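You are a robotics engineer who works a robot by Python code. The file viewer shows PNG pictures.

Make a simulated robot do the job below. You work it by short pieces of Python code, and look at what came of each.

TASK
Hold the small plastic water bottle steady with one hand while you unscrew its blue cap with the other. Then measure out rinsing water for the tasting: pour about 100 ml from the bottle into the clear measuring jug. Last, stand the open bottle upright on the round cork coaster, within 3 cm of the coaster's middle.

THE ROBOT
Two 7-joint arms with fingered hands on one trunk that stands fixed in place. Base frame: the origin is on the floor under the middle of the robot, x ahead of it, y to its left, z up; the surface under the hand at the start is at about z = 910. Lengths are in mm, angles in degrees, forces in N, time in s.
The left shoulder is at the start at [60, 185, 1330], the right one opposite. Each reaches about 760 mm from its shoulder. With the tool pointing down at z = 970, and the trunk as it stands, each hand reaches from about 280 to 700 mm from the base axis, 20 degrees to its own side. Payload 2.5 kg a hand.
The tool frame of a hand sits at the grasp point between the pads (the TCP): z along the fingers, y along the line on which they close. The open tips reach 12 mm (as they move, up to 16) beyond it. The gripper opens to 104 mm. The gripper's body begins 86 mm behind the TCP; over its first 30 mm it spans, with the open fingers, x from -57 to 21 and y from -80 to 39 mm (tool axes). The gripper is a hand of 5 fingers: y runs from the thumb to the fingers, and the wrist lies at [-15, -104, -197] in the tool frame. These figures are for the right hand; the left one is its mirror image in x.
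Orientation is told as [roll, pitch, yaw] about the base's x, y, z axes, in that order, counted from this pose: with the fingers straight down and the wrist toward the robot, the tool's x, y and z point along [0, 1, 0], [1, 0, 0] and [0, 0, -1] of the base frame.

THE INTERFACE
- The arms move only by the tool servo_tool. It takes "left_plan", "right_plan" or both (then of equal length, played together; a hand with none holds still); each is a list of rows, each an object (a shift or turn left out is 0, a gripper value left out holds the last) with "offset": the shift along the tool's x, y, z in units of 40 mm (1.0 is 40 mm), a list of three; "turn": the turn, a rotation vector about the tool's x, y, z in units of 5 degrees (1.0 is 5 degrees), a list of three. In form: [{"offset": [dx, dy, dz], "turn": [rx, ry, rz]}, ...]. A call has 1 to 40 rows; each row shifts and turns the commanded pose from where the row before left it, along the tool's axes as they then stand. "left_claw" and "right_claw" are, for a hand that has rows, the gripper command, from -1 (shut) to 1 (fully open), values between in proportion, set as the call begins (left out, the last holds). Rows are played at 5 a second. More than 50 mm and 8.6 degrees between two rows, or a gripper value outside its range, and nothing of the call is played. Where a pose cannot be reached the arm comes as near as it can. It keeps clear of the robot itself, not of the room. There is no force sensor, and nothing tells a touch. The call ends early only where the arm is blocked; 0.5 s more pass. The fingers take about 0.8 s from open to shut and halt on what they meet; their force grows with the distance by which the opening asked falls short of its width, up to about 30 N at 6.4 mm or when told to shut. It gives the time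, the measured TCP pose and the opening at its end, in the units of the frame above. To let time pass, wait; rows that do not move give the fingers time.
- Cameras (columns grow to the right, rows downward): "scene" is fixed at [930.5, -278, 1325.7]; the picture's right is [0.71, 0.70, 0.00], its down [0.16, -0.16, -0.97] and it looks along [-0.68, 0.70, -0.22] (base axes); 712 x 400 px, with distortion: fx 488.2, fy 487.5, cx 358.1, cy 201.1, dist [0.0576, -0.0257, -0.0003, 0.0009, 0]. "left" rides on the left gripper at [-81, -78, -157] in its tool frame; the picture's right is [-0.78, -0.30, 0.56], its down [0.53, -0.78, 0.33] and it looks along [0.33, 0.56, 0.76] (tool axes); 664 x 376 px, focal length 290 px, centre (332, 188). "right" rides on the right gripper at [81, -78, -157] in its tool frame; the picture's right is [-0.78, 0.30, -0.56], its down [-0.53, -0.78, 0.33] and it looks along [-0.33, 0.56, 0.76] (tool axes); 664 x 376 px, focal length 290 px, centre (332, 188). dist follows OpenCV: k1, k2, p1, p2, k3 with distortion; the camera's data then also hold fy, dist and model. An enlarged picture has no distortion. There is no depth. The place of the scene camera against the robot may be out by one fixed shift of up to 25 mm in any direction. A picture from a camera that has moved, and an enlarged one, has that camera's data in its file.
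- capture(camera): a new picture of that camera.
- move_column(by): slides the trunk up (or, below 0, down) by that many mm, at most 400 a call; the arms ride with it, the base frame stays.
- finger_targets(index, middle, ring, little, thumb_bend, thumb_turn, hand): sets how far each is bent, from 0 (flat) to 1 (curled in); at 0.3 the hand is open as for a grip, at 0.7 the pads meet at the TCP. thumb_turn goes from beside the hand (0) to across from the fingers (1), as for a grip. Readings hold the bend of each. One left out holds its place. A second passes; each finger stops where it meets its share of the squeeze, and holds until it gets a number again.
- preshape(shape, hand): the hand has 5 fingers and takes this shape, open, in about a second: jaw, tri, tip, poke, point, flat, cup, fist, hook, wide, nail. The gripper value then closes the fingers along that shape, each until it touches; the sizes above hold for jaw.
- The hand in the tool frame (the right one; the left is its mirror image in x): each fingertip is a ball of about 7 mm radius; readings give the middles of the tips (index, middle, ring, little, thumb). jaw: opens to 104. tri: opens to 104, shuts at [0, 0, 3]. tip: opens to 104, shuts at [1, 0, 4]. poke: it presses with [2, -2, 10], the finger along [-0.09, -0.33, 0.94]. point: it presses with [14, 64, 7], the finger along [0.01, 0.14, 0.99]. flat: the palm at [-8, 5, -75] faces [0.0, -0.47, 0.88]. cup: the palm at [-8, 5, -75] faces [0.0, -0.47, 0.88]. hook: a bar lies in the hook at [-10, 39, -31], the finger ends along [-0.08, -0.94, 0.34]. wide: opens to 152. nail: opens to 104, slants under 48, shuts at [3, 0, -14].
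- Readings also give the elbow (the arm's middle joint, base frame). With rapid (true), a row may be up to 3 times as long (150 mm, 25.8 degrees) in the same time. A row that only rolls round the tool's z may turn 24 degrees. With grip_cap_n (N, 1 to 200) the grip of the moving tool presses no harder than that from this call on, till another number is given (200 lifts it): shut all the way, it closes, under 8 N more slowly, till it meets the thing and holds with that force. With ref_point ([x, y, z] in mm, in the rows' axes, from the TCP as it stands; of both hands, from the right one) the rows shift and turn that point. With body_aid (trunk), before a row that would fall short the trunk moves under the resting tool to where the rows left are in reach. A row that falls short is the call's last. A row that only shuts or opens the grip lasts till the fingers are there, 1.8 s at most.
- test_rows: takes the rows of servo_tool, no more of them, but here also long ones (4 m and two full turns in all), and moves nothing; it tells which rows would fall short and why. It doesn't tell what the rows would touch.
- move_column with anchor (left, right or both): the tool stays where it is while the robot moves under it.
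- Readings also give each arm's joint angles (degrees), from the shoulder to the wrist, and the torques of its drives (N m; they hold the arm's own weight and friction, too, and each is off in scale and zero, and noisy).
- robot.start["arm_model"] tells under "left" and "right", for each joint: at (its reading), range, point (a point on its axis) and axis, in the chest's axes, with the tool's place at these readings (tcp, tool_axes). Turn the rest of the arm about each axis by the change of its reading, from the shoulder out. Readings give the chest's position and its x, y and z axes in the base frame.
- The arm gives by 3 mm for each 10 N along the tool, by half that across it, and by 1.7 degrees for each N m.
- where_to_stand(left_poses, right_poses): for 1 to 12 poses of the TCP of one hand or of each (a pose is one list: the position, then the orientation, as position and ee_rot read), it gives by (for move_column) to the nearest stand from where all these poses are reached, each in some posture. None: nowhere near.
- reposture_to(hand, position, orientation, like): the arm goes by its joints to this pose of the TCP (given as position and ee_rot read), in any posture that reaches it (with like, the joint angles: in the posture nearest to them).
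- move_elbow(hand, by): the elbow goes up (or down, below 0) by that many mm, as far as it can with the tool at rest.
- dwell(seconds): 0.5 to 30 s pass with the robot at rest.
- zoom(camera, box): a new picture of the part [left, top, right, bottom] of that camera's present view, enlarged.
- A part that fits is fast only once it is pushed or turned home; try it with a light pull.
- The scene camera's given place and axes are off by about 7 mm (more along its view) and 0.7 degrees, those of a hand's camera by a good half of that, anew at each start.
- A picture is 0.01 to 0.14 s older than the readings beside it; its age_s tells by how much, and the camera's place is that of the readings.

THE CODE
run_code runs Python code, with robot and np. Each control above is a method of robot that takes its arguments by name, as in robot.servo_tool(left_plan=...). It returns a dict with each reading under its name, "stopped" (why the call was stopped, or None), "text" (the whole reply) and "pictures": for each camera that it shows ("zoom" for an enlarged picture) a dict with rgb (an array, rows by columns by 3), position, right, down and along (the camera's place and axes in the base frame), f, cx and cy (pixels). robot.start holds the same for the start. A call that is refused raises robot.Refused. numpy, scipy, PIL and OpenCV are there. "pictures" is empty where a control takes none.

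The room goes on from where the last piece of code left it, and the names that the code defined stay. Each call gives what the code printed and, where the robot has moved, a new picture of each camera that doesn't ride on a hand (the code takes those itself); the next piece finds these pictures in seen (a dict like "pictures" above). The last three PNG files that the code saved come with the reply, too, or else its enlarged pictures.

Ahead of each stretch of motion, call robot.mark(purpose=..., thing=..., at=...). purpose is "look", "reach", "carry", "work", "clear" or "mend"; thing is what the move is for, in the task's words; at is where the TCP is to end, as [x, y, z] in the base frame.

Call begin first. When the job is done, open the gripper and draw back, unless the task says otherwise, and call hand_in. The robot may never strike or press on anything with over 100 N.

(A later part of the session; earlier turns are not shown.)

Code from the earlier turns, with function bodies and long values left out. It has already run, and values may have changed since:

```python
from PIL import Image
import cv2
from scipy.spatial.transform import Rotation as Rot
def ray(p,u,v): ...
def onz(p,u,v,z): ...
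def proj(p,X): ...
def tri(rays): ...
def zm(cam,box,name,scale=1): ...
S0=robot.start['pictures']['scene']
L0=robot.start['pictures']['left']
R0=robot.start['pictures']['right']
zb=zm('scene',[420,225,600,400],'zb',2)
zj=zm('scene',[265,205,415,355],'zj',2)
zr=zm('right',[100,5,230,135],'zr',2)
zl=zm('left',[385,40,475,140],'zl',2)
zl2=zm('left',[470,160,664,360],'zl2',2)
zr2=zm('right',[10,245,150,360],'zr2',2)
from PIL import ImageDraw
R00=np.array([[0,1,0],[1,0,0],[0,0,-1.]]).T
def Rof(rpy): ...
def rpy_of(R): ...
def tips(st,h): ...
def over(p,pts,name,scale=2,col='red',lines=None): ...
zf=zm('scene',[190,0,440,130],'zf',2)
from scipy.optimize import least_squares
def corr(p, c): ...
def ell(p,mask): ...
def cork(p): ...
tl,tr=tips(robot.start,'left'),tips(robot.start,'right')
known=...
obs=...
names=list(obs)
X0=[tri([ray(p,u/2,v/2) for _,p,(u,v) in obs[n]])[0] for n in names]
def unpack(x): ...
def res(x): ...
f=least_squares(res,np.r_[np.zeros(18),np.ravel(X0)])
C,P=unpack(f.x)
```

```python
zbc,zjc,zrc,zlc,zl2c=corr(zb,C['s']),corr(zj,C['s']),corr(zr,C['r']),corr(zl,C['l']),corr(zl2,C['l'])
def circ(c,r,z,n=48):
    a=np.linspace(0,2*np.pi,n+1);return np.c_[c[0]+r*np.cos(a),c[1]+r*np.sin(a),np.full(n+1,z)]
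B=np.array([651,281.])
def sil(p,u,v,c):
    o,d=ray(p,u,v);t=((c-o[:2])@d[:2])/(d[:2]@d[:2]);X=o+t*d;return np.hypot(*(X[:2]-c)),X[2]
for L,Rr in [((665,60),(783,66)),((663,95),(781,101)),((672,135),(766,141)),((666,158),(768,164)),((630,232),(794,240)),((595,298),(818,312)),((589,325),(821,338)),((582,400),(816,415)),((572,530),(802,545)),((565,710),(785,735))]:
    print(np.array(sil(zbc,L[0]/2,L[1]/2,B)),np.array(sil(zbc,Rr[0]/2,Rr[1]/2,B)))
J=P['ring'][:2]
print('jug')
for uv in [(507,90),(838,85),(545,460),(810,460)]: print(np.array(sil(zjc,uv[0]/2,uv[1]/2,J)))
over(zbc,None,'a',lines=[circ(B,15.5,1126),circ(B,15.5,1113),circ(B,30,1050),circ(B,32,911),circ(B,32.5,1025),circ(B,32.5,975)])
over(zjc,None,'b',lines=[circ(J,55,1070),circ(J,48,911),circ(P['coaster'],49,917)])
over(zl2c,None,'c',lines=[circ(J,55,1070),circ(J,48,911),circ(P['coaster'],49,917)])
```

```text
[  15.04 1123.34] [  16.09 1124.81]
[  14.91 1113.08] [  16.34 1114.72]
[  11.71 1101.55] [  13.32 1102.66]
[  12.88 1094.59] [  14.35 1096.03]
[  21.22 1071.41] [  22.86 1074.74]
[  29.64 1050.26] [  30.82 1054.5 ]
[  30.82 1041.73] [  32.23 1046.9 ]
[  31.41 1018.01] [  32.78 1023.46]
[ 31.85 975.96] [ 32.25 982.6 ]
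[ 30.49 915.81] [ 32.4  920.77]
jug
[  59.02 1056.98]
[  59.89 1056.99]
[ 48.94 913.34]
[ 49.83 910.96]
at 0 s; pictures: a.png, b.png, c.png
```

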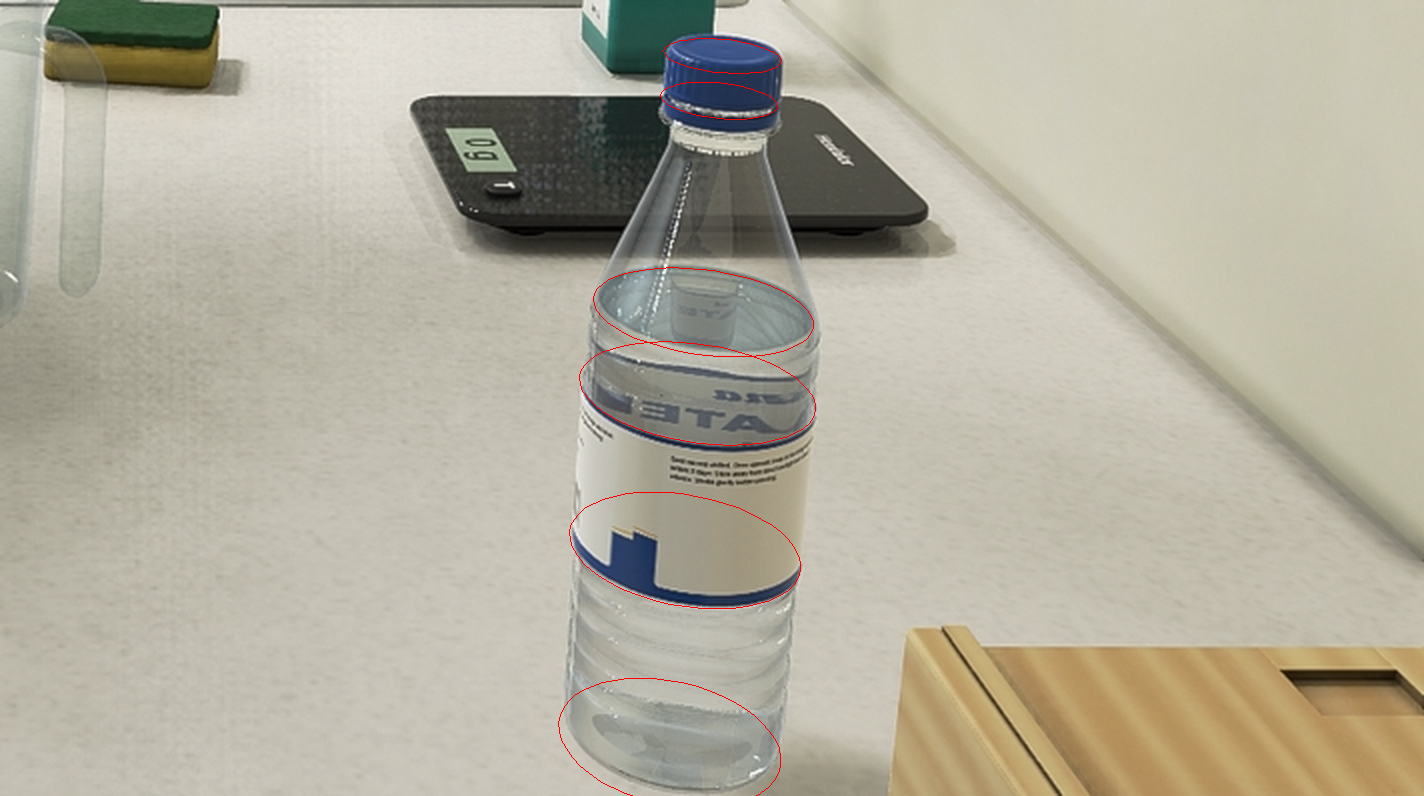

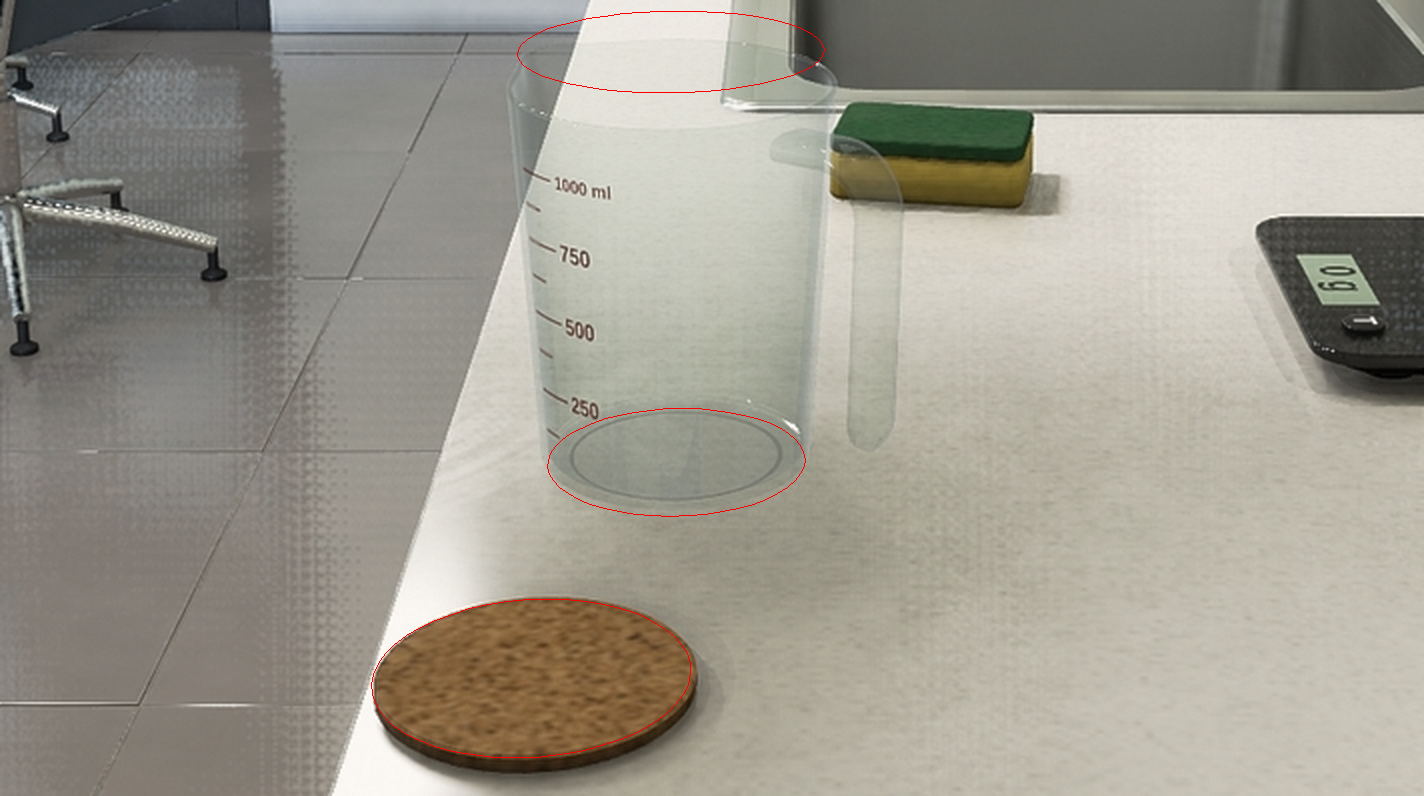

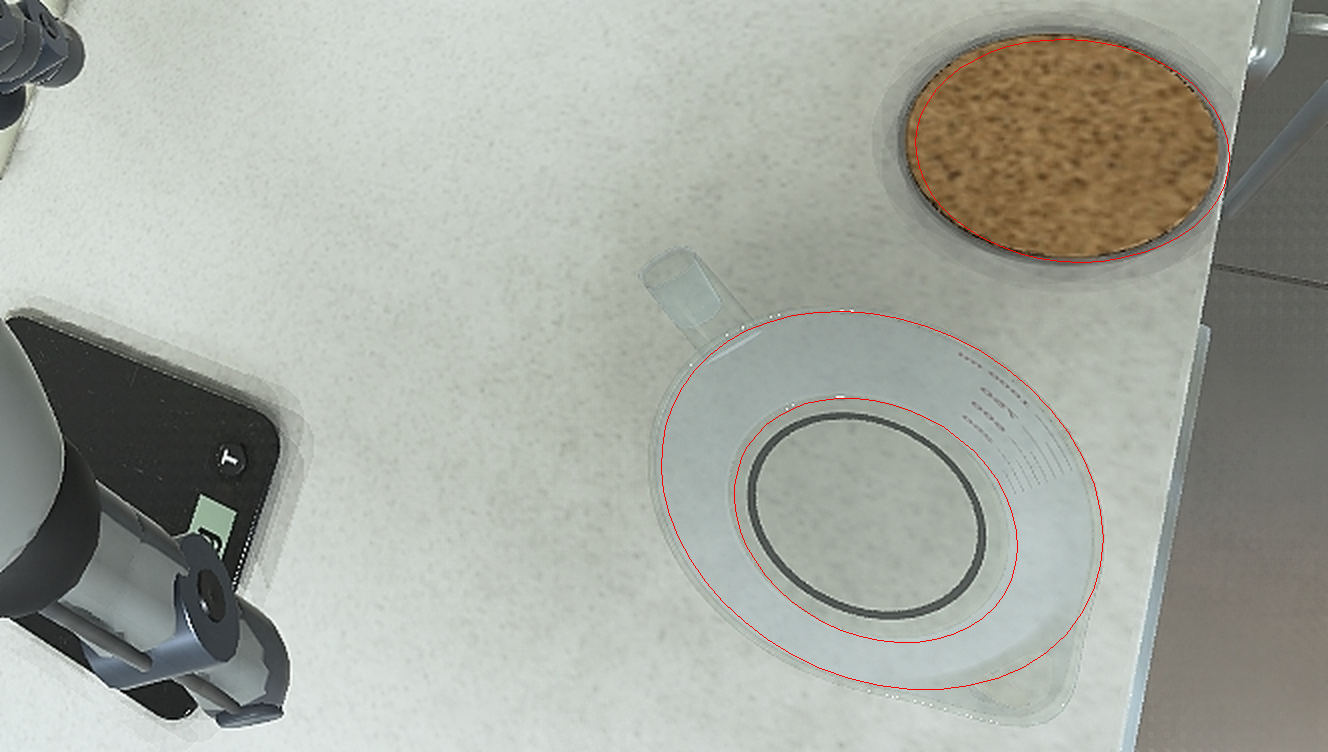

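```python
AM=robot.start['arm_model']
def rotv(a,t):
    a=np.array(a,float);a/=np.linalg.norm(a);K=np.array([[0,-a[2],a[1]],[a[2],0,-a[0]],[-a[1],a[0],0]]);return np.eye(3)+np.sin(t)*K+(1-np.cos(t))*K@K
def fk(h,q,cz=1330):
    m=AM[h];R=np.eye(3);t=np.zeros(3);pts=[];axs=[]
    for i in range(7):
        p=np.array(m['point'][i]);pts.append(R@p+t);axs.append(R@np.array(m['axis'][i]))
        Ri=rotv(m['axis'][i],np.radians(q[i]-m['at'][i]));t=R@(p-Ri@p)+t;R=R@Ri
    off=np.array([0,0,cz])
    return R@np.array(m['tcp'])+t+off,R@np.array(m['tool_axes']).T,np.array(pts)+off,np.array(axs)
def ik(h,pos,R,q0,cz=1330,it=60,mid=0.0):
    rg=np.array(AM[h]['range']);q=np.array(q0,float)
    for k in range(it):
        p,Rq,pts,axs=fk(h,q,cz)
        e=np.r_[(pos-p)/200,Rot.from_matrix(R@Rq.T).as_rotvec()]
        Jm=np.vstack([np.cross(axs,p-pts).T/200,axs.T])
        free=np.ones(7)
        for _ in range(2):
            Jf=Jm*free;Jp=Jf.T@np.linalg.inv(Jf@Jf.T+1e-3*np.eye(6))
            dq=Jp@e
            if mid and k<it-10:
                s=(q-rg.mean(1))/(np.diff(rg,axis=1)[:,0]/2)
                dq+=(np.eye(7)-Jp@Jf)@(-mid*s**3)*free
            dq=np.degrees(dq);dq*=min(1,15/max(1e-9,np.abs(dq).max()))
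            hit=((q+dq<rg[:,0]+2)&(dq<0))|((q+dq>rg[:,1]-2)&(dq>0))
            if not hit.any():break
            free[hit]=0
        q=np.clip(q+dq,rg[:,0]+2,rg[:,1]-2)
        if not mid and np.linalg.norm(e)<1e-3:break
    p,Rq,pts,axs=fk(h,q,cz)
    return q,np.linalg.norm(np.r_[pos-p,200*Rot.from_matrix(R@Rq.T).as_rotvec()]),pts
def side(hd,pitch=0):
    z=np.array([np.cos(np.radians(hd)),np.sin(np.radians(hd)),0]);x=np.array([0,0,-1.]);y=np.cross(z,x)
    return rotv(y,np.radians(pitch))@np.c_[x,y,z]
np.set_printoptions(precision=0)
qL=np.array(robot.start['left_joint angles']);qR=np.array(robot.start['right_joint angles'])
print(fk('left',qL)[:2])
for cz in (1330,1270):
  for pos in [(480,150),(450,80),(420,40),(400,100),(380,20)]:
    for zc in (1120,1170):
        out=[]
        q,e,_=ik('right',np.array([*pos,zc]),Rof([0,0,20]),qR,cz,mid=0.3)
        for sg in (-1,1):
            qq=q.copy();y=20
            while abs(y)<250:
                q2,e,_=ik('right',np.array([*pos,zc]),Rof([0,0,y+sg*10]),qq,cz,it=25)
                if e>2:break
                qq=q2;y+=sg*10
            out.append((y,qq))
        print(cz,pos,zc,q,out)
```

```text
(array([ 312.,  424., 1342.]), array([[ 0.,  1.,  0.],
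       [ 1., -0.,  0.],
       [ 0.,  0., -1.]]))
1330 (480, 150) 1120 [  99.   -4. -104.   79. -114.   62. -107.] [(-20, array([  99.,  -20., -105.,   61., -110.,   86.,  -77.])), (60, array([  94.,    4.,  -98.,   73.,  -92.,   47., -167.]))]
1330 (480, 150) 1170 [ 106.   -3. -101.   79. -107.   65. -111.] [(-20, array([ 107.,  -20., -104.,   60., -103.,   87.,  -80.])), (60, array([  98.,    4.,  -93.,   73.,  -88.,   53., -169.]))]
1330 (450, 80) 1120 [ 101.   12. -104.  101. -119.   65. -100.] [(-70, array([  93.,  -21.,  -99.,   53., -105.,  113.,  -40.])), (60, array([  98.,   20., -103.,   95.,  -95.,   44., -161.]))]
1330 (450, 80) 1170 [ 107.   13. -101.  101. -111.   67. -104.] [(-60, array([ 105.,  -18., -102.,   61.,  -95.,  109.,  -47.])), (60, array([ 101.,   20.,  -96.,   94.,  -90.,   51., -163.]))]
1330 (420, 40) 1120 [ 101.   21. -103.  115. -123.   69.  -97.] [(-110, array([ 101.,  -21., -116.,   46.,  -67.,  113.,   -9.])), (60, array([ 101.,   29., -105.,  108.,  -99.,   43., -156.]))]
1330 (420, 40) 1170 [ 108.   22. -100.  114. -113.   71. -101.] [(-100, array([ 112.,  -20., -118.,   53.,  -63.,  113.,  -18.])), (60, array([ 103.,   30.,  -97.,  107.,  -92.,   51., -160.]))]
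1330 (400, 100) 1120 [ 104.    7. -105.  109. -120.   70.  -89.] [(-60, array([  98.,  -20., -101.,   69.,  -98.,  111.,  -34.])), (70, array([ 102.,   18., -106.,  101.,  -91.,   40., -163.]))]
1330 (400, 100) 1170 [ 111.    8. -101.  108. -111.   71.  -93.] [(-60, array([ 109.,  -21., -102.,   68.,  -88.,  110.,  -37.])), (70, array([ 103.,   19.,  -97.,  101.,  -87.,   49., -166.]))]
1330 (380, 20) 1120 [ 101.   25. -103.  126. -125.   73.  -91.] [(-250, array([ 107.,   26., -115.,   95.,  -41.,   50.,  116.])), (70, array([ 103.,   36., -107.,  116.,  -92.,   40., -168.]))]
1330 (380, 20) 1170 [ 109.   26.  -99.  126. -114.   74.  -94.] [(-250, array([ 124.,   20., -129.,   95.,  -17.,   49.,  104.])), (60, array([ 105.,   37.,  -98.,  119.,  -95.,   51., -153.]))]
1270 (480, 150) 1120 [ 107.   -3. -100.   78. -106.   66. -112.] [(-20, array([ 108.,  -20., -103.,   60., -102.,   88.,  -81.])), (60, array([  99.,    4.,  -92.,   73.,  -88.,   55., -169.]))]
1270 (480, 150) 1170 [ 112.   -3.  -97.   75.  -99.   69. -116.] [(-20, array([ 115.,  -20., -101.,   56.,  -96.,   90.,  -86.])), (50, array([ 105.,    3.,  -91.,   73.,  -90.,   60., -156.]))]
1270 (450, 80) 1120 [ 108.   13. -100.  100. -109.   68. -105.] [(-60, array([ 107.,  -18., -102.,   60.,  -94.,  109.,  -48.])), (60, array([ 102.,   20.,  -95.,   94.,  -89.,   53., -164.]))]
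1270 (450, 80) 1170 [ 114.   13.  -96.   98. -102.   71. -110.] [(-60, array([ 115.,  -19., -103.,   57.,  -87.,  111.,  -53.])), (60, array([ 105.,   20.,  -89.,   91.,  -84.,   60., -166.]))]
1270 (420, 40) 1120 [ 109.   22.  -99.  114. -111.   71. -102.] [(-100, array([ 114.,  -21., -119.,   52.,  -60.,  113.,  -19.])), (60, array([ 103.,   30.,  -96.,  107.,  -91.,   52., -160.]))]
1270 (420, 40) 1170 [ 114.   22.  -95.  111. -102.   74. -107.] [(-90, array([ 123.,  -19., -118.,   56.,  -59.,  113.,  -30.])), (60, array([ 106.,   30.,  -89.,  104.,  -85.,   60., -163.]))]
1270 (400, 100) 1120 [ 112.    9. -100.  108. -109.   71.  -94.] [(-60, array([ 111.,  -21., -102.,   68.,  -86.,  110.,  -38.])), (70, array([ 103.,   19.,  -95.,  101.,  -86.,   50., -167.]))]
1270 (400, 100) 1170 [ 118.    9.  -96.  105. -101.   73. -100.] [(-60, array([ 120.,  -21., -102.,   65.,  -79.,  111.,  -43.])), (70, array([ 105.,   19.,  -88.,   98.,  -82.,   59., -169.]))]
1270 (380, 20) 1120 [ 110.   27.  -98.  125. -112.   75.  -95.] [(-250, array([ 128.,   18., -132.,   94.,  -12.,   50.,  100.])), (60, array([ 105.,   37.,  -96.,  119.,  -94.,   53., -153.]))]
1270 (380, 20) 1170 [ 116.   27.  -93.  122. -102.   77. -101.] [(-250, array([ 142.,   10., -145.,   92.,   11.,   57.,   88.])), (60, array([ 107.,   37.,  -88.,  116.,  -86.,   60., -157.]))]
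at 0 s; pictures: none, as the robot has not moved
```

```python
def rows_from(p,R,poses):
    rows=[];p=np.array(p,float)
    for p2,R2 in poses:
        rows.append({'offset':[float(x) for x in R.T@(np.array(p2)-p)/40],'turn':[float(x) for x in np.degrees(Rot.from_matrix(R.T@R2).as_rotvec())/5]});p=np.array(p2,float);R=R2
    return rows
def slerp(Ra,Rb,s): return Ra@Rot.from_rotvec(s*Rot.from_matrix(Ra.T@Rb).as_rotvec()).as_matrix()
cmd={h:(np.array(robot.start[h+'_position'],float),Rof(robot.start[h+'_ee_rot'])) for h in ('left','right')}
for hd in (-30,-15,0,15):
    R=side(hd);g=np.array([651,281,1005.])+R[:,2]*20
    poses=[(g-100*R[:,2]+[0,0,40],R),(g,R)]
    r=robot.test_rows(left_plan=rows_from(*cmd['left'],poses));print(hd,r['text'])
    for cz in (1330,1260):
        q=qL.copy()
        for s in np.linspace(0,1,12): q,e,pts=ik('left',cmd['left'][0]*(1-s)+s*poses[0][0],slerp(cmd['left'][1],R,s),q,cz,it=20)
        q2,e2,pts2=ik('left',g,R,q,cz)
        print('  ',cz,q,round(e),pts[3],pts[5],'|',q2,round(e2),pts2[3],pts2[5])
print(r.keys())
```

```text
-30 left hand would fall short: row 1, 2 (row 1: joint 3 at its end (1 is at the shoulder); short by 146.0 mm and 37.0 degrees; another posture of the arm reaches the last pose; with body_aid the robot looks for a place from which the rows are in reach)
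left fingertips at the last pose, as now bent (base frame): [[700.0, 320.0, 1011.0], [701.0, 320.0, 994.0], [698.0, 323.0, 977.0], [680.0, 330.0, 962.0], [640.0, 219.0, 1005.0]]
   1330 [  8.  12.  15.  74. -56.  12. 155.] 0 [ 115.  247. 1072.] [ 359.  329. 1030.] | [ 37.   1.  38.  30. -54.  30. 116.] 0 [ 235.  204. 1124.] [445. 279. 990.]
   1260 [ 18.  -7.  41.  90.  60. -35.  15.] 0 [ 159.  163. 1009.] [ 359.  329. 1030.] | [ 31.  -5.  34.  60.  87. -20. -18.] 0 [ 212.  172. 1036.] [445. 279. 990.]
-15 left hand would fall short: row 1, 2 (row 1: joint 3, 7 at its end (1 is at the shoulder); short by 140.0 mm and 37.0 degrees; another posture of the arm reaches the last pose; with body_aid the robot looks for a place from which the rows are in reach)
left fingertips at the last pose, as now bent (base frame): [[688.0, 331.0, 1011.0], [689.0, 332.0, 994.0], [686.0, 334.0, 977.0], [667.0, 336.0, 962.0], [657.0, 219.0, 1005.0]]
   1330 [ 14. -17.  38.  82. -80.  13. 148.] 0 [ 138.  118. 1079.] [ 356.  252. 1030.] | [ 44. -10.  71.  31. -59.  33.  92.] 0 [ 252.  157. 1141.] [453. 226. 990.]
   1260 [  5.  27. -12.  97. -54. -36. 170.] 0 [ 101.  305. 1021.] [ 356.  252. 1030.] | [ 24.  -2.  12.  64. -86. -11. 170.] 32 [ 188.  181. 1021.] [443. 222. 987.]
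0 left hand would fall short: row 1, 2 (row 1: joint 7 at its end (1 is at the shoulder); short by 145.0 mm and 41.0 degrees; the last pose is in reach with the trunk moved by -100.0 mm; with body_aid the robot looks for a place from which the rows are in reach)
left fingertips at the last pose, as now bent (base frame): [[674.0, 339.0, 1011.0], [675.0, 340.0, 994.0], [671.0, 341.0, 977.0], [652.0, 338.0, 962.0], [673.0, 222.0, 1005.0]]
   1330 [  3.  -7.   5.  84. -87. -31. 169.] 60 [  93.  153. 1063.] [ 351.  169. 1025.] | [ 20.  -4.   5.  54. -84. -30. 169.] 127 [ 172.  166. 1084.] [416. 170. 993.]
   1260 [ 11.  17. -19.  94. -64. -57. 169.] 0 [ 127.  259. 1008.] [ 374.  177. 1030.] | [ 26.  -5.   6.  61. -87. -32. 169.] 53 [ 195.  165. 1026.] [453. 175. 989.]
15 left hand would fall short: row 1, 2 (row 1: joint 7 at its end (1 is at the shoulder); short by 24.0 mm and 7.0 degrees; the last pose is in reach with the trunk moved by -150.0 mm; with body_aid the robot looks for a place from which the rows are in reach)
left fingertips at the last pose, as now bent (base frame): [[658.0, 343.0, 1011.0], [659.0, 345.0, 994.0], [655.0, 344.0, 977.0], [637.0, 337.0, 962.0], [687.0, 230.0, 1005.0]]
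   1330 [  7. -13.   2.  75. -97. -52. 169.] 99 [ 111.  125. 1071.] [ 365.  114. 1013.] | [ 27. -10.  10.  49. -93. -44. 169.] 117 [ 199.  140. 1102.] [ 444.  139. 1014.]
   1260 [ 16.  -6.  -9.  82. -88. -62. 170.] 0 [ 155.  155. 1008.] [ 410.  108. 1030.] | [ 30.  -3.  -7.  53. -80. -55. 170.] 83 [ 213.  168. 1037.] [467. 137. 988.]
dict_keys(['stopped', 'text', 'left hand would fall short', 'left fingertips at the last pose, as now bent (base frame)', 'pictures'])
at 0 s; pictures: scene
```

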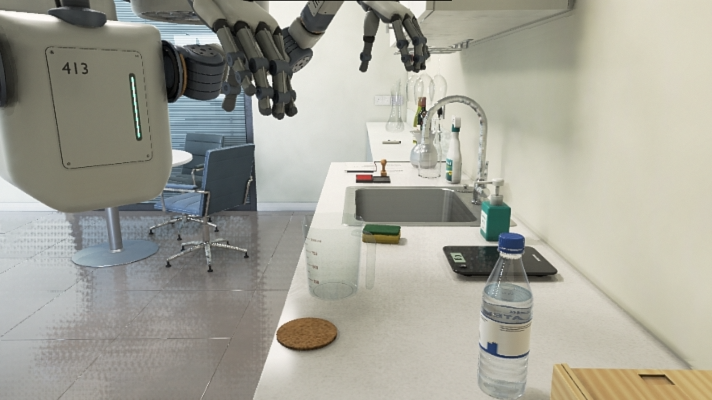

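```python
def swivel(pts):
    S,E,W=pts[1],pts[3],pts[5];a=(W-S)/np.linalg.norm(W-S);d=np.array([0,0,-1.]);d-=a*(a@d);d/=np.linalg.norm(d);e=E-S;e-=a*(a@e)
    return np.degrees(np.arctan2(np.cross(d,e)@a,d@e))
def iks(h,pos,R,sw,q0,cz=1330):
    rg=np.array(AM[h]['range'],float)
    def f(q):
        p,Rq,pts,_=fk(h,q,cz);return np.r_[p-pos,200*Rot.from_matrix(R@Rq.T).as_rotvec(),(swivel(pts)-sw+180)%360-180]
    s=least_squares(f,np.clip(q0,rg[:,0]+.1,rg[:,1]-.1),bounds=(rg[:,0],rg[:,1]),max_nfev=60)
    return s.x,np.linalg.norm(s.fun),fk(h,s.x,cz)[2]
def jugdist(X):
    X=np.atleast_2d(X);r=np.hypot(X[:,0]-J[0],X[:,1]-J[1]);d=np.hypot(np.maximum(r-60,0),np.maximum(X[:,2]-1057,0))
    hx=np.array([345,322]);d2=np.hypot(np.maximum(np.hypot(X[:,0]-hx[0],X[:,1]-hx[1])-18,0),np.maximum(X[:,2]-1048,0))
    sx=np.array([195,335]);d3=np.hypot(np.maximum(np.hypot(X[:,0]-sx[0],X[:,1]-sx[1])-15,0),np.maximum(X[:,2]-1057,0))
    return np.minimum(np.minimum(d,d2),d3)
def armline(pts):
    s=np.linspace(0,1,12)[:,None];return np.vstack([pts[1]*(1-s)+s*pts[3],pts[3]*(1-s)+s*pts[4],pts[4]*(1-s)+s*pts[5]])
print('start swivel',swivel(fk('left',qL)[2]),swivel(fk('right',qR)[2]))
print('handle',onz(zl2c,670/2,270/2,1035),'spout',onz(zl2c,1055/2,720/2,1057))
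for cz in (1330,1270):
  for hd in (-30,-20,-10,0):
    R=side(hd);g=np.array([651,281,1005.])+R[:,2]*20
    for sw in (0,30,60,90):
        o=[]
        for pos in (g-100*R[:,2]+[0,0,25],g):
            q,e,pts=iks('left',pos,R,sw,[30,20,0,60,87,-20,-18],cz);o+=[q,round(e),pts[3],round(jugdist(armline(pts)).min()),'|']
        print(cz,hd,sw,*o)
```

```text
start swivel 69.16177935207011 -102.47425995577132
handle [ 354.  340. 1035.] spout [ 192.  325. 1057.]
1330 -30 0 [ 11.   5.  25.  70. 112. -20. -23.] 0 [ 129.  218. 1070.] 0 | [ 34.   8.  12.  30. 164. -26. -76.] 0 [ 225.  225. 1119.] 36 |
1330 -30 30 [  7.  19.   6.  70. 164. -11. -57.] 7 [ 112.  274. 1080.] 0 | [ 34.  15. -18.  30.  29.  27.  87.] 0 [ 224.  250. 1125.] 18 |
1330 -30 60 [ 11.  38. -26.  70.  77.  24.  57.] 0 [ 120.  344. 1119.] 0 | [ 39.  22. -48.  30.  67.  33.  76.] 0 [ 231.  270. 1138.] 20 |
1330 -30 90 [ 27.  50. -62.  70. 102.  42.  57.] 0 [ 154.  381. 1168.] 0 | [ 46.  25. -80.  30.  97.  41.  74.] 0 [ 245.  280. 1157.] 22 |
1330 -20 0 [  7.   1.  19.  76. 164.  -7. -75.] 2 [ 112.  198. 1064.] 20 | [33.  5.  7. 33. 20. 26. 72.] 0 [ 222.  209. 1115.] 55 |
1330 -20 30 [ 5. 20. -6. 76. 83. 21. 29.] 0 [ 102.  276. 1078.] 0 | [ 34.  13. -22.  33.  61.  31.  58.] 0 [ 223.  238. 1120.] 33 |
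1330 -20 60 [ 12.  37. -34.  76. 104.  39.  32.] 0 [ 123.  339. 1116.] 0 | [ 39.  19. -52.  33.  92.  39.  55.] 0 [ 233.  260. 1136.] 29 |
1330 -20 90 [ 32.  48. -71.  76. 121.  57.  42.] 0 [ 167.  374. 1168.] 0 | [ 47.  22. -84.  33. 119.  48.  58.] 0 [ 250.  270. 1157.] 44 |
1330 -10 0 [ 6.  1.  8. 78. 73. 20. 19.] 0 [ 106.  191. 1063.] 57 | [36.  2.  3. 27. 44. 35. 51.] 0 [ 235.  195. 1124.] 78 |
1330 -10 30 [  7.  19. -16.  78.  98.  39.  15.] 0 [ 110.  268. 1077.] 24 | [ 37.   9. -27.  28.  78.  41.  46.] 0 [ 237.  217. 1128.] 60 |
1330 -10 60 [ 17.  35. -45.  78. 117.  57.  23.] 0 [ 142.  329. 1116.] 0 | [ 42.  14. -57.  28. 107.  48.  46.] 0 [ 247.  234. 1140.] 55 |
1330 -10 90 [ 39.  43. -82.  78. 135.  73.  35.] 0 [ 194.  356. 1168.] 12 | [ 49.  16. -88.  28. 133.  55.  51.] 0 [ 260.  241. 1157.] 66 |
1330 0 0 [ 8. -0. -2. 75. 82. 39. 11.] 0 [ 118.  183. 1066.] 91 | [46. -1.  5.  9. 48. 49. 49.] 3 [ 269.  181. 1158.] 112 |
1330 0 30 [ 12.  17. -26.  75. 104.  57.  12.] 0 [ 134.  256. 1079.] 47 | [ 47.   1. -26.   9.  79.  51.  47.] 3 [ 269.  181. 1158.] 107 |
1330 0 60 [ 25.  31. -56.  75. 125.  74.  20.] 0 [ 173.  308. 1117.] 13 | [ 48.   3. -54.   9. 108.  53.  47.] 3 [ 269.  181. 1158.] 105 |
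1330 0 90 [ 46.  36. -91.  75. 146.  87.  34.] 0 [ 225.  326. 1168.] 39 | [ 50.   3. -82.   9. 135.  55.  49.] 3 [ 270.  181. 1159.] 106 |
1270 -30 0 [ 10.   5.  25.  85.  73. -20.  17.] 0 [ 124.  216. 1009.] 0 | [ 26.   6.  12.  57. 133.  -9. -43.] 0 [ 196.  218. 1039.] 35 |
1270 -30 30 [  5.  24.   4.  85. 164.   2. -50.] 0 [ 100.  295. 1026.] 0 | [ 27.  20. -14.  57.  63.  12.  52.] 0 [ 192.  273. 1050.] 0 |
1270 -30 60 [  8.  43. -21.  85. 107.  21.  29.] 0 [ 107.  365. 1074.] 0 | [ 34.  32. -44.  57.  97.  26.  44.] 0 [ 205.  317. 1083.] 0 |
1270 -30 90 [ 28.  59. -59.  85. 116.  40.  44.] 0 [ 143.  407. 1139.] 0 | [ 49.  39. -80.  57. 117.  40.  52.] 0 [ 231.  338. 1127.] 0 |
1270 -20 0 [  5.   3.  15.  91. 164.   7. -72.] 3 [ 104.  205. 1004.] 19 | [26.  4.  8. 58. 56. 10. 35.] 0 [ 195.  205. 1036.] 55 |
1270 -20 30 [  3.  23.  -4.  91. 119.  21.  -7.] 0 [  94.  287. 1022.] 0 | [ 27.  18. -19.  58.  94.  25.  22.] 0 [ 195.  262. 1048.] 9 |
1270 -20 60 [ 10.  43. -29.  91. 121.  40.  14.] 0 [ 114.  360. 1071.] 0 | [ 36.  30. -49.  58. 114.  39.  29.] 0 [ 213.  305. 1081.] 0 |
1270 -20 90 [ 35.  56. -70.  91. 131.  58.  31.] 0 [ 160.  399. 1138.] 0 | [ 51.  35. -84.  58. 133.  51.  40.] 0 [ 242.  325. 1127.] 13 |
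1270 -10 0 [  5.   1.   8.  92. 110.  20. -21.] 0 [ 102.  191. 1003.] 57 | [28.  2.  3. 56. 75. 24. 16.] 0 [ 203.  194. 1040.] 74 |
1270 -10 30 [  6.  22. -14.  92. 116.  41.  -4.] 0 [ 105.  281. 1021.] 18 | [ 30.  15. -24.  56. 102.  39.  16.] 0 [ 208.  247. 1052.] 28 |
1270 -10 60 [ 17.  41. -41.  92. 127.  60.  10.] 0 [ 138.  351. 1070.] 0 | [ 39.  26. -54.  56. 123.  52.  23.] 0 [ 228.  287. 1084.] 0 |
1270 -10 90 [ 44.  51. -82.  92. 141.  76.  27.] 0 [ 191.  382. 1138.] 0 | [ 54.  30. -88.  56. 143.  62.  35.] 0 [ 257.  303. 1127.] 30 |
1270 0 0 [  7.  -0.  -2.  90.  98.  39. -11.] 0 [ 113.  184. 1005.] 91 | [32. -1. -1. 48. 78. 39. 15.] 0 [ 221.  182. 1052.] 90 |
1270 0 30 [ 12.  20. -24.  90. 114.  60.  -3.] 0 [ 130.  269. 1022.] 39 | [ 35.  11. -29.  48. 105.  52.  16.] 0 [ 228.  227. 1062.] 47 |
1270 0 60 [ 26.  36. -53.  90. 131.  78.  10.] 0 [ 172.  331. 1071.] 0 | [ 44.  20. -59.  48. 129.  63.  22.] 0 [ 248.  259. 1090.] 26 |
1270 0 90 [ 52.  43. -91.  90. 150.  91.  26.] 0 [ 227.  353. 1138.] 22 | [ 56.  23. -91.  48. 152.  71.  33.] 0 [ 273.  271. 1127.] 51 |
at 0 s; pictures: none, as the robot has not moved
```

```python
PIT=8;DEP=13;GH=107
def hand_for(b,hd):
    R=side(hd,PIT);z=np.array([np.cos(np.radians(hd)),np.sin(np.radians(hd)),0])
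    return np.array([b[0],b[1],b[2]+GH])+DEP*z,R
g,Rg=hand_for([651,281,911],-5);print(g,Rg[:,2]*100)
zh=np.array([np.cos(np.radians(-5)),np.sin(np.radians(-5)),0])
for back,up in [(110,70),(80,40),(50,15),(0,0)]:
    o=[]
    for sw in (0,20,40,60,80,100):
        q,e,pts=iks('left',g-back*zh+[0,0,up],Rg,sw,[30,20,0,60,87,30,0]);o.append((sw,round(e),round(jugdist(armline(pts)).min())))
    print(back,up,o)
pre=g-95*zh+[0,0,55]
qpre,e,pts=iks('left',pre,Rg,20,[30,20,0,60,87,30,0]);print(qpre,e,pts[3])
path=[]
for s in np.linspace(0,1,21)[1:]:
    p,R,pts,_=fk('left',qL*(1-s)+s*qpre);path.append((p,R));print(p,pts[3],pts[5],round(jugdist(armline(pts)).min()))
path[-1]=(pre,Rg)
print(robot.test_rows(left_plan=rows_from(*cmd['left'],path+[(g,Rg)]))['text'])
```

```text
[ 664.  280. 1018.] [ 99.  -9. -14.]
110 70 [(0, 0, 77), (20, 0, 51), (40, 0, 35), (60, 0, 52), (80, 0, 69), (100, 0, 85)]
80 40 [(0, 0, 77), (20, 0, 46), (40, 0, 22), (60, 0, 36), (80, 0, 55), (100, 0, 75)]
50 15 [(0, 0, 79), (20, 0, 46), (40, 0, 19), (60, 0, 29), (80, 0, 49), (100, 0, 73)]
0 0 [(0, 0, 84), (20, 0, 59), (40, 0, 45), (60, 0, 49), (80, 0, 67), (100, 0, 87)]
[  6.  15. -11.  94. 122.  46. -21.] 2.8731350411245606e-13 [ 108.  249. 1071.]
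[ 351.  401. 1337.] [  20.  449. 1375.] [ 233.  436. 1524.] 322
[ 386.  376. 1333.] [  40.  453. 1365.] [ 258.  433. 1507.] 317
[ 418.  350. 1330.] [  60.  455. 1353.] [ 281.  428. 1489.] 309
[ 446.  323. 1328.] [  78.  455. 1339.] [ 302.  422. 1468.] 299
[ 470.  298. 1327.] [  95.  453. 1324.] [ 322.  416. 1446.] 287
[ 492.  275. 1327.] [ 110.  450. 1307.] [ 340.  408. 1423.] 273
[ 511.  255. 1328.] [ 124.  445. 1289.] [ 356.  398. 1399.] 256
[ 529.  238. 1328.] [ 135.  438. 1270.] [ 369.  388. 1373.] 236
[ 544.  226. 1328.] [ 144.  430. 1250.] [ 380.  377. 1347.] 214
[ 559.  219. 1326.] [ 151.  420. 1230.] [ 389.  365. 1321.] 191
[ 572.  216. 1321.] [ 156.  408. 1210.] [ 396.  352. 1295.] 167
[ 584.  218. 1313.] [ 158.  395. 1190.] [ 401.  338. 1268.] 144
[ 594.  223. 1301.] [ 159.  380. 1171.] [ 403.  323. 1242.] 121
[ 602.  231. 1283.] [ 157.  365. 1152.] [ 403.  308. 1217.] 100
[ 608.  242. 1261.] [ 153.  348. 1135.] [ 401.  291. 1192.] 80
[ 610.  253. 1232.] [ 147.  330. 1118.] [ 397.  274. 1168.] 63
[ 608.  265. 1199.] [ 139.  311. 1104.] [ 391.  257. 1145.] 48
[ 601.  275. 1160.] [ 130.  291. 1091.] [ 383.  239. 1124.] 34
[ 588.  283. 1118.] [ 119.  270. 1080.] [ 374.  220. 1104.] 33
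[ 569.  288. 1073.] [ 108.  249. 1071.] [ 364.  201. 1086.] 47
every row is in reach
left fingertips at the last pose, as now bent (base frame): [[673.0, 338.0, 1024.0], [672.0, 339.0, 1007.0], [665.0, 340.0, 990.0], [644.0, 339.0, 978.0], [661.0, 221.0, 1018.0]]
at 0 s; pictures: scene
```

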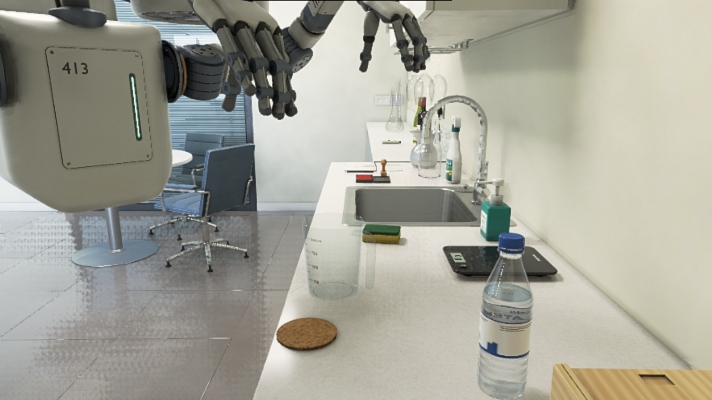

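```python
for PIT in (15,22,28):
  for hd in (-5,5,12):
    g,Rg=hand_for([651,281,911],hd);zh=np.array([np.cos(np.radians(hd)),np.sin(np.radians(hd)),0])
    out=[]
    for back,up in [(80,70),(50,30),(0,0)]:
        o=[];es=[]
        for sw in (0,25,40,55,70):
            q,e,pts=iks('left',g-back*zh+[0,0,up],Rg,sw,[30,20,0,60,100,30,0]);o.append(round(jugdist(armline(pts)).min()));es.append(round(e))
        out.append((o,max(es)))
    print(PIT,hd,out,q)
```

```text
15 -5 [([83, 42, 43, 64, 83], 0), ([80, 37, 30, 45, 62], 0), ([85, 53, 46, 52, 66], 0)] [ 45.  26. -67.  56. 147.  59.   9.]
15 5 [([106, 57, 49, 67, 90], 0), ([102, 57, 46, 55, 74], 0), ([106, 81, 76, 79, 89], 0)] [ 49.  19. -71.  47. 152.  68.  11.]
15 12 [([120, 68, 59, 74, 98], 0), ([115, 73, 63, 70, 88], 0), ([126, 110, 106, 107, 114], 0)] [ 53.  12. -73.  35. 156.  71.  13.]
22 -5 [([86, 46, 54, 77, 100], 0), ([82, 40, 41, 59, 78], 0), ([88, 57, 53, 62, 78], 0)] [ 47.  28. -67.  60. 157.  60.  -3.]
22 5 [([107, 59, 58, 79, 105], 0), ([103, 59, 53, 66, 88], 0), ([109, 82, 79, 84, 97], 0)] [ 51.  21. -70.  51. 161.  69.   1.]
22 12 [([121, 69, 65, 86, 106], 3), ([116, 74, 68, 79, 98], 1), ([127, 108, 105, 108, 118], 0)] [ 54.  15. -72.  41. 163.  73.   3.]
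28 -5 [([89, 51, 61, 88, 100], 9), ([85, 46, 51, 71, 86], 4), ([92, 63, 62, 73, 88], 2)] [ 48.  29. -65.  62. 164.  61. -12.]
28 5 [([109, 61, 65, 91, 101], 9), ([105, 62, 61, 78, 89], 6), ([112, 87, 85, 93, 102], 4)] [ 51.  21. -66.  53. 164.  70.  -9.]
28 12 [([122, 70, 71, 96, 104], 10), ([118, 77, 74, 89, 97], 8), ([130, 111, 109, 115, 120], 7)] [ 54.  15. -66.  43. 164.  73.  -6.]
at 0 s; pictures: none, as the robot has not moved
```

```python
PIT=15;HD=10
g,Rg=hand_for([651,281,911],HD);zh=np.array([np.cos(np.radians(HD)),np.sin(np.radians(HD)),0])
HPL=np.array([[-6,59,4],[11,59,4],[28,60,0],[43,57,-19],[0,-60,2],[-10,50,-20],[50,45,-50],[0,-55,-25],[0,-50,-60],[-13,28,-89],[50,25,-85],[0,0,-75],[-81,-78,-157],[15,-104,-197]],float)
def botdist(X,b=(651,281)):
    r=np.hypot(X[:,0]-b[0],X[:,1]-b[1]);return np.minimum(np.hypot(np.maximum(r-32,0),np.maximum(X[:,2]-1060,0)),np.hypot(np.maximum(r-17,0),np.maximum(X[:,2]-1127,0)))
pre=g-105*zh+[0,0,65]
qpre,e,pts=iks('left',pre,Rg,8,[30,20,0,60,87,30,0]);print(pre,qpre,e,pts[3],rpy_of(Rg))
HPR=HPL*[-1,1,1];XR=cmd['right'][0]+HPR@cmd['right'][1].T
for s in np.linspace(0,1,21)[1:]:
    p,R,pts,_=fk('left',qL*(1-s)+s*qpre);X=p+HPL@R.T
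    print(p,pts[3],pts[5],'jug',round(jugdist(armline(pts)).min()),'bottle',round(botdist(X).min()),'right',round(np.linalg.norm(X[:,None]-XR[None],axis=2).min()))
```

```text
[ 560.  265. 1083.] [ 13.   4. -15.  93. 116.  69. -31.] 3.458512351182126e-13 [ 140.  196. 1072.] [-75.   0. 100.]
[ 356.  400. 1339.] [  22.  450. 1373.] [ 234.  436. 1523.] jug 322 bottle 324 right 234
[ 396.  373. 1338.] [  44.  453. 1362.] [ 261.  432. 1506.] jug 315 bottle 294 right 217
[ 432.  344. 1338.] [  66.  455. 1348.] [ 285.  426. 1486.] jug 306 bottle 273 right 201
[ 463.  316. 1341.] [  86.  454. 1333.] [ 308.  419. 1465.] jug 294 bottle 262 right 186
[ 490.  289. 1345.] [ 105.  452. 1317.] [ 330.  410. 1443.] jug 280 bottle 259 right 173
[ 513.  265. 1350.] [ 122.  447. 1298.] [ 349.  399. 1419.] jug 263 bottle 245 right 162
[ 534.  245. 1355.] [ 138.  439. 1279.] [ 366.  387. 1395.] jug 243 bottle 232 right 152
[ 551.  230. 1360.] [ 151.  430. 1259.] [ 380.  373. 1370.] jug 220 bottle 225 right 146
[ 567.  220. 1364.] [ 162.  419. 1239.] [ 393.  358. 1344.] jug 195 bottle 220 right 142
[ 581.  215. 1364.] [ 171.  405. 1218.] [ 403.  342. 1319.] jug 171 bottle 217 right 141
[ 594.  215. 1361.] [ 177.  390. 1198.] [ 410.  324. 1294.] jug 147 bottle 212 right 143
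[ 605.  220. 1353.] [ 181.  373. 1178.] [ 416.  305. 1269.] jug 123 bottle 204 right 149
[ 613.  228. 1339.] [ 183.  355. 1159.] [ 419.  286. 1245.] jug 102 bottle 192 right 157
[ 620.  238. 1318.] [ 182.  335. 1141.] [ 419.  265. 1222.] jug 84 bottle 175 right 166
[ 623.  249. 1291.] [ 179.  314. 1124.] [ 418.  243. 1201.] jug 68 bottle 147 right 155
[ 621.  259. 1258.] [ 175.  292. 1109.] [ 415.  221. 1181.] jug 58 bottle 115 right 148
[ 615.  267. 1219.] [ 168.  269. 1096.] [ 410.  198. 1162.] jug 51 bottle 85 right 144
[ 603.  271. 1176.] [ 160.  245. 1086.] [ 404.  175. 1146.] jug 58 bottle 63 right 141
[ 585.  271. 1130.] [ 151.  221. 1077.] [ 396.  152. 1132.] jug 77 bottle 66 right 141
[ 560.  265. 1083.] [ 140.  196. 1072.] [ 387.  128. 1120.] jug 102 bottle 77 right 146
at 0 s; pictures: none, as the robot has not moved
```

```python
for back,up,sw in [(100,110,10),(100,130,10),(90,130,10),(90,130,20),(80,130,10),(90,150,10)]:
    pre=g-back*zh+[0,0,up]
    qpre,e,pts=iks('left',pre,Rg,sw,[30,20,0,60,87,30,0]);o=[]
    for s in np.linspace(0,1,21)[1:]:
        p,R,pts,_=fk('left',qL*(1-s)+s*qpre);X=p+HPL@R.T
        o.append([jugdist(armline(pts)).min(),botdist(X).min(),np.linalg.norm(X[:,None]-XR[None],axis=2).min()])
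    print(back,up,sw,qpre,pts[3],np.min(o,0),np.array(o[-1]))
```

```text
100 110 10 [ 17.   5. -16.  99. 121.  74. -39.] [ 157.  202. 1078.] [ 59.  78. 123.] [ 98.  84. 124.]
100 130 10 [ 19.   5. -16. 101. 123.  76. -42.] [ 164.  201. 1081.] [ 60.  88. 114.] [ 98.  88. 119.]
90 130 10 [ 20.   4. -15.  99. 123.  75. -42.] [ 172.  200. 1084.] [ 61.  80. 117.] [ 97.  80. 118.]
90 130 20 [ 23.  11. -22.  99. 128.  81. -37.] [ 180.  231. 1092.] [ 61.  80. 118.] [ 75.  80. 118.]
80 130 10 [ 22.   4. -15.  96. 123.  74. -41.] [ 179.  199. 1087.] [ 62.  72. 117.] [ 96.  72. 117.]
90 150 10 [ 22.   4. -15. 101. 124.  76. -45.] [ 179.  200. 1087.] [ 62.  84. 107.] [ 97.  84. 112.]
at 0 s; pictures: none, as the robot has not moved
```

```python
pre=g-95*zh+[0,0,115]
qpre,e,pts=iks('left',pre,Rg,10,[30,20,0,60,87,30,0])
robot.mark(purpose='reach',thing='water bottle',at=[float(x) for x in g])
r=robot.reposture_to(hand='left',position=[float(x) for x in pre],orientation=[float(x) for x in rpy_of(Rg)],like=[float(x) for x in qpre])
print(r['text']);st=r;cmd['left']=(pre,Rg)
def cap(cam,name=None,scale=2):
    p=robot.capture(camera=cam)['pictures'][cam]
    if name: Image.fromarray(p['rgb']).resize((p['rgb'].shape[1]*scale,p['rgb'].shape[0]*scale),Image.LANCZOS).save(name+'.png')
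    return p
L1=cap('left');over(corr(L1,C['l']),tips(st,'left'),'l1',lines=[circ(B,15.5,1126),circ(B,30,1050),circ(B,32,911),circ(B,32.5,975)])
```

```text
t: 4.5
left_position: [570.7, 267.0, 1133.2]
left_ee_rot: [-75.1, 0.1, 100.1]
left_width: 103.6
left_shape: jaw
left_bend: [0.3, 0.3, 0.3, 0.3, 0.3, 0.97]
left_fingertips: [[-5.9, 57.4, 2.6], [10.7, 59.1, 3.9], [28.6, 59.5, -0.1], [43.2, 56.2, -19.3], [-0.3, -58.8, 2.1]]
left_joint angles: [29.3, 25.2, -39.8, 98.0, 140.0, 91.8, -23.2]
left_joint torques: [10.1, 0.82, 2.04, 3.77, -1.75, -0.32, -0.01]
left_elbow: [197.9, 288.1, 1123.3]
right_position: [439.1, 52.1, 1288.8]
right_ee_rot: [0.0, 0.0, 0.0]
right_width: 103.6
right_shape: jaw
right_bend: [0.3, 0.3, 0.3, 0.3, 0.3, 0.97]
right_fingertips: [[6.0, 57.9, 3.4], [-10.9, 59.1, 4.1], [-28.0, 59.1, 0.2], [-42.4, 56.4, -18.9], [0.0, -58.9, 2.2]]
right_joint angles: [115.3, 11.2, -85.4, 95.4, -101.2, 93.2, -96.6]
right_joint torques: [8.37, 1.09, 4.2, -2.23, -0.76, -0.07, 0.09]
right_elbow: [302.3, -216.9, 1445.5]
trunk travel left (down, up): [-725.0, 215.0]
chest position: [1.1, -0.4, 1331.1]
chest axes: [[1.0, 0.0, 0.0001], [0.0, 1.0, 0.0], [-0.0001, 0.0, 1.0]]
at 4 s; pictures: scene, l1.png
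```

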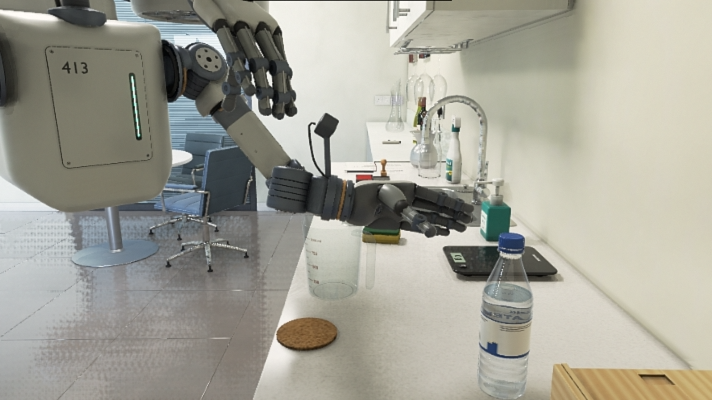

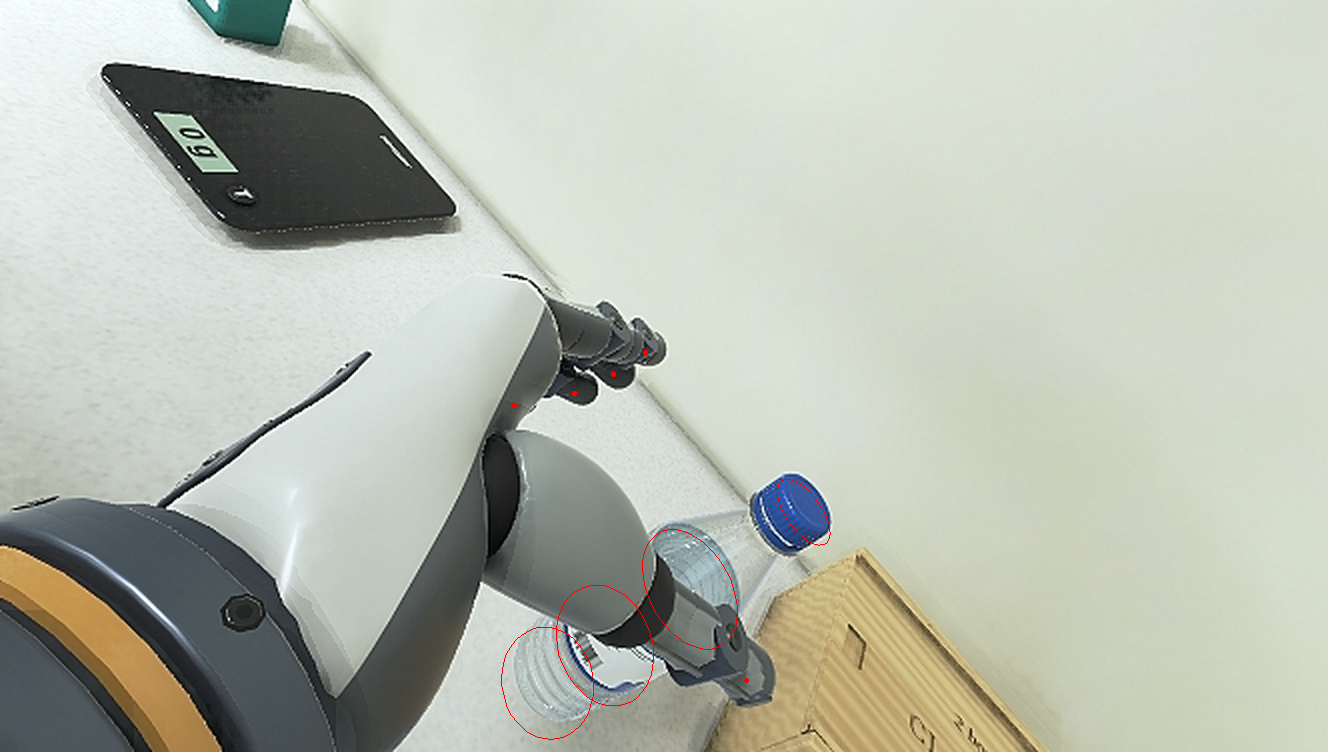

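```python
z1=zm('left',[300,215,440,370],'z1',2)
z2=zm('scene',[380,170,560,270],'z2',2)
over(corr(z2,C['s']),tips(st,'left'),'z2')
z3=zm('scene',[180,90,400,300],'z3',2)
q=np.array(st['left_joint angles']);p,R,pts,_=fk('left',q);print(p,swivel(pts),jugdist(armline(pts)).min())
over(corr(z3,C['s']),pts,'z3',lines=[armline(pts),circ(J,59.5,1057)])
for back,up in [(70,85),(45,55),(25,28),(10,8),(0,0)]:
    o=[]
    for sw in (10,25,40,55,70):
        q2,e,pts=iks('left',g-back*zh+[0,0,up],Rg,sw,q);o.append(round(jugdist(armline(pts)).min()))
    print(back,up,o)
```

```text
z1 (376, 664, 3) 702.6 239.8 -65.5
z2 (398, 712, 3) 1940.5 -84.7 123.8
z3 (398, 712, 3) 926.1 484.1 210.2
[ 570.  268. 1132.] 41.45644511009621 64.88362450434978
70 85 [94, 66, 62, 81, 105]
45 55 [93, 69, 63, 75, 96]
25 28 [96, 77, 70, 77, 93]
10 8 [103, 89, 83, 86, 97]
0 0 [111, 100, 96, 98, 106]
at 4 s; pictures: z1.png, z2.png, z3.png
```

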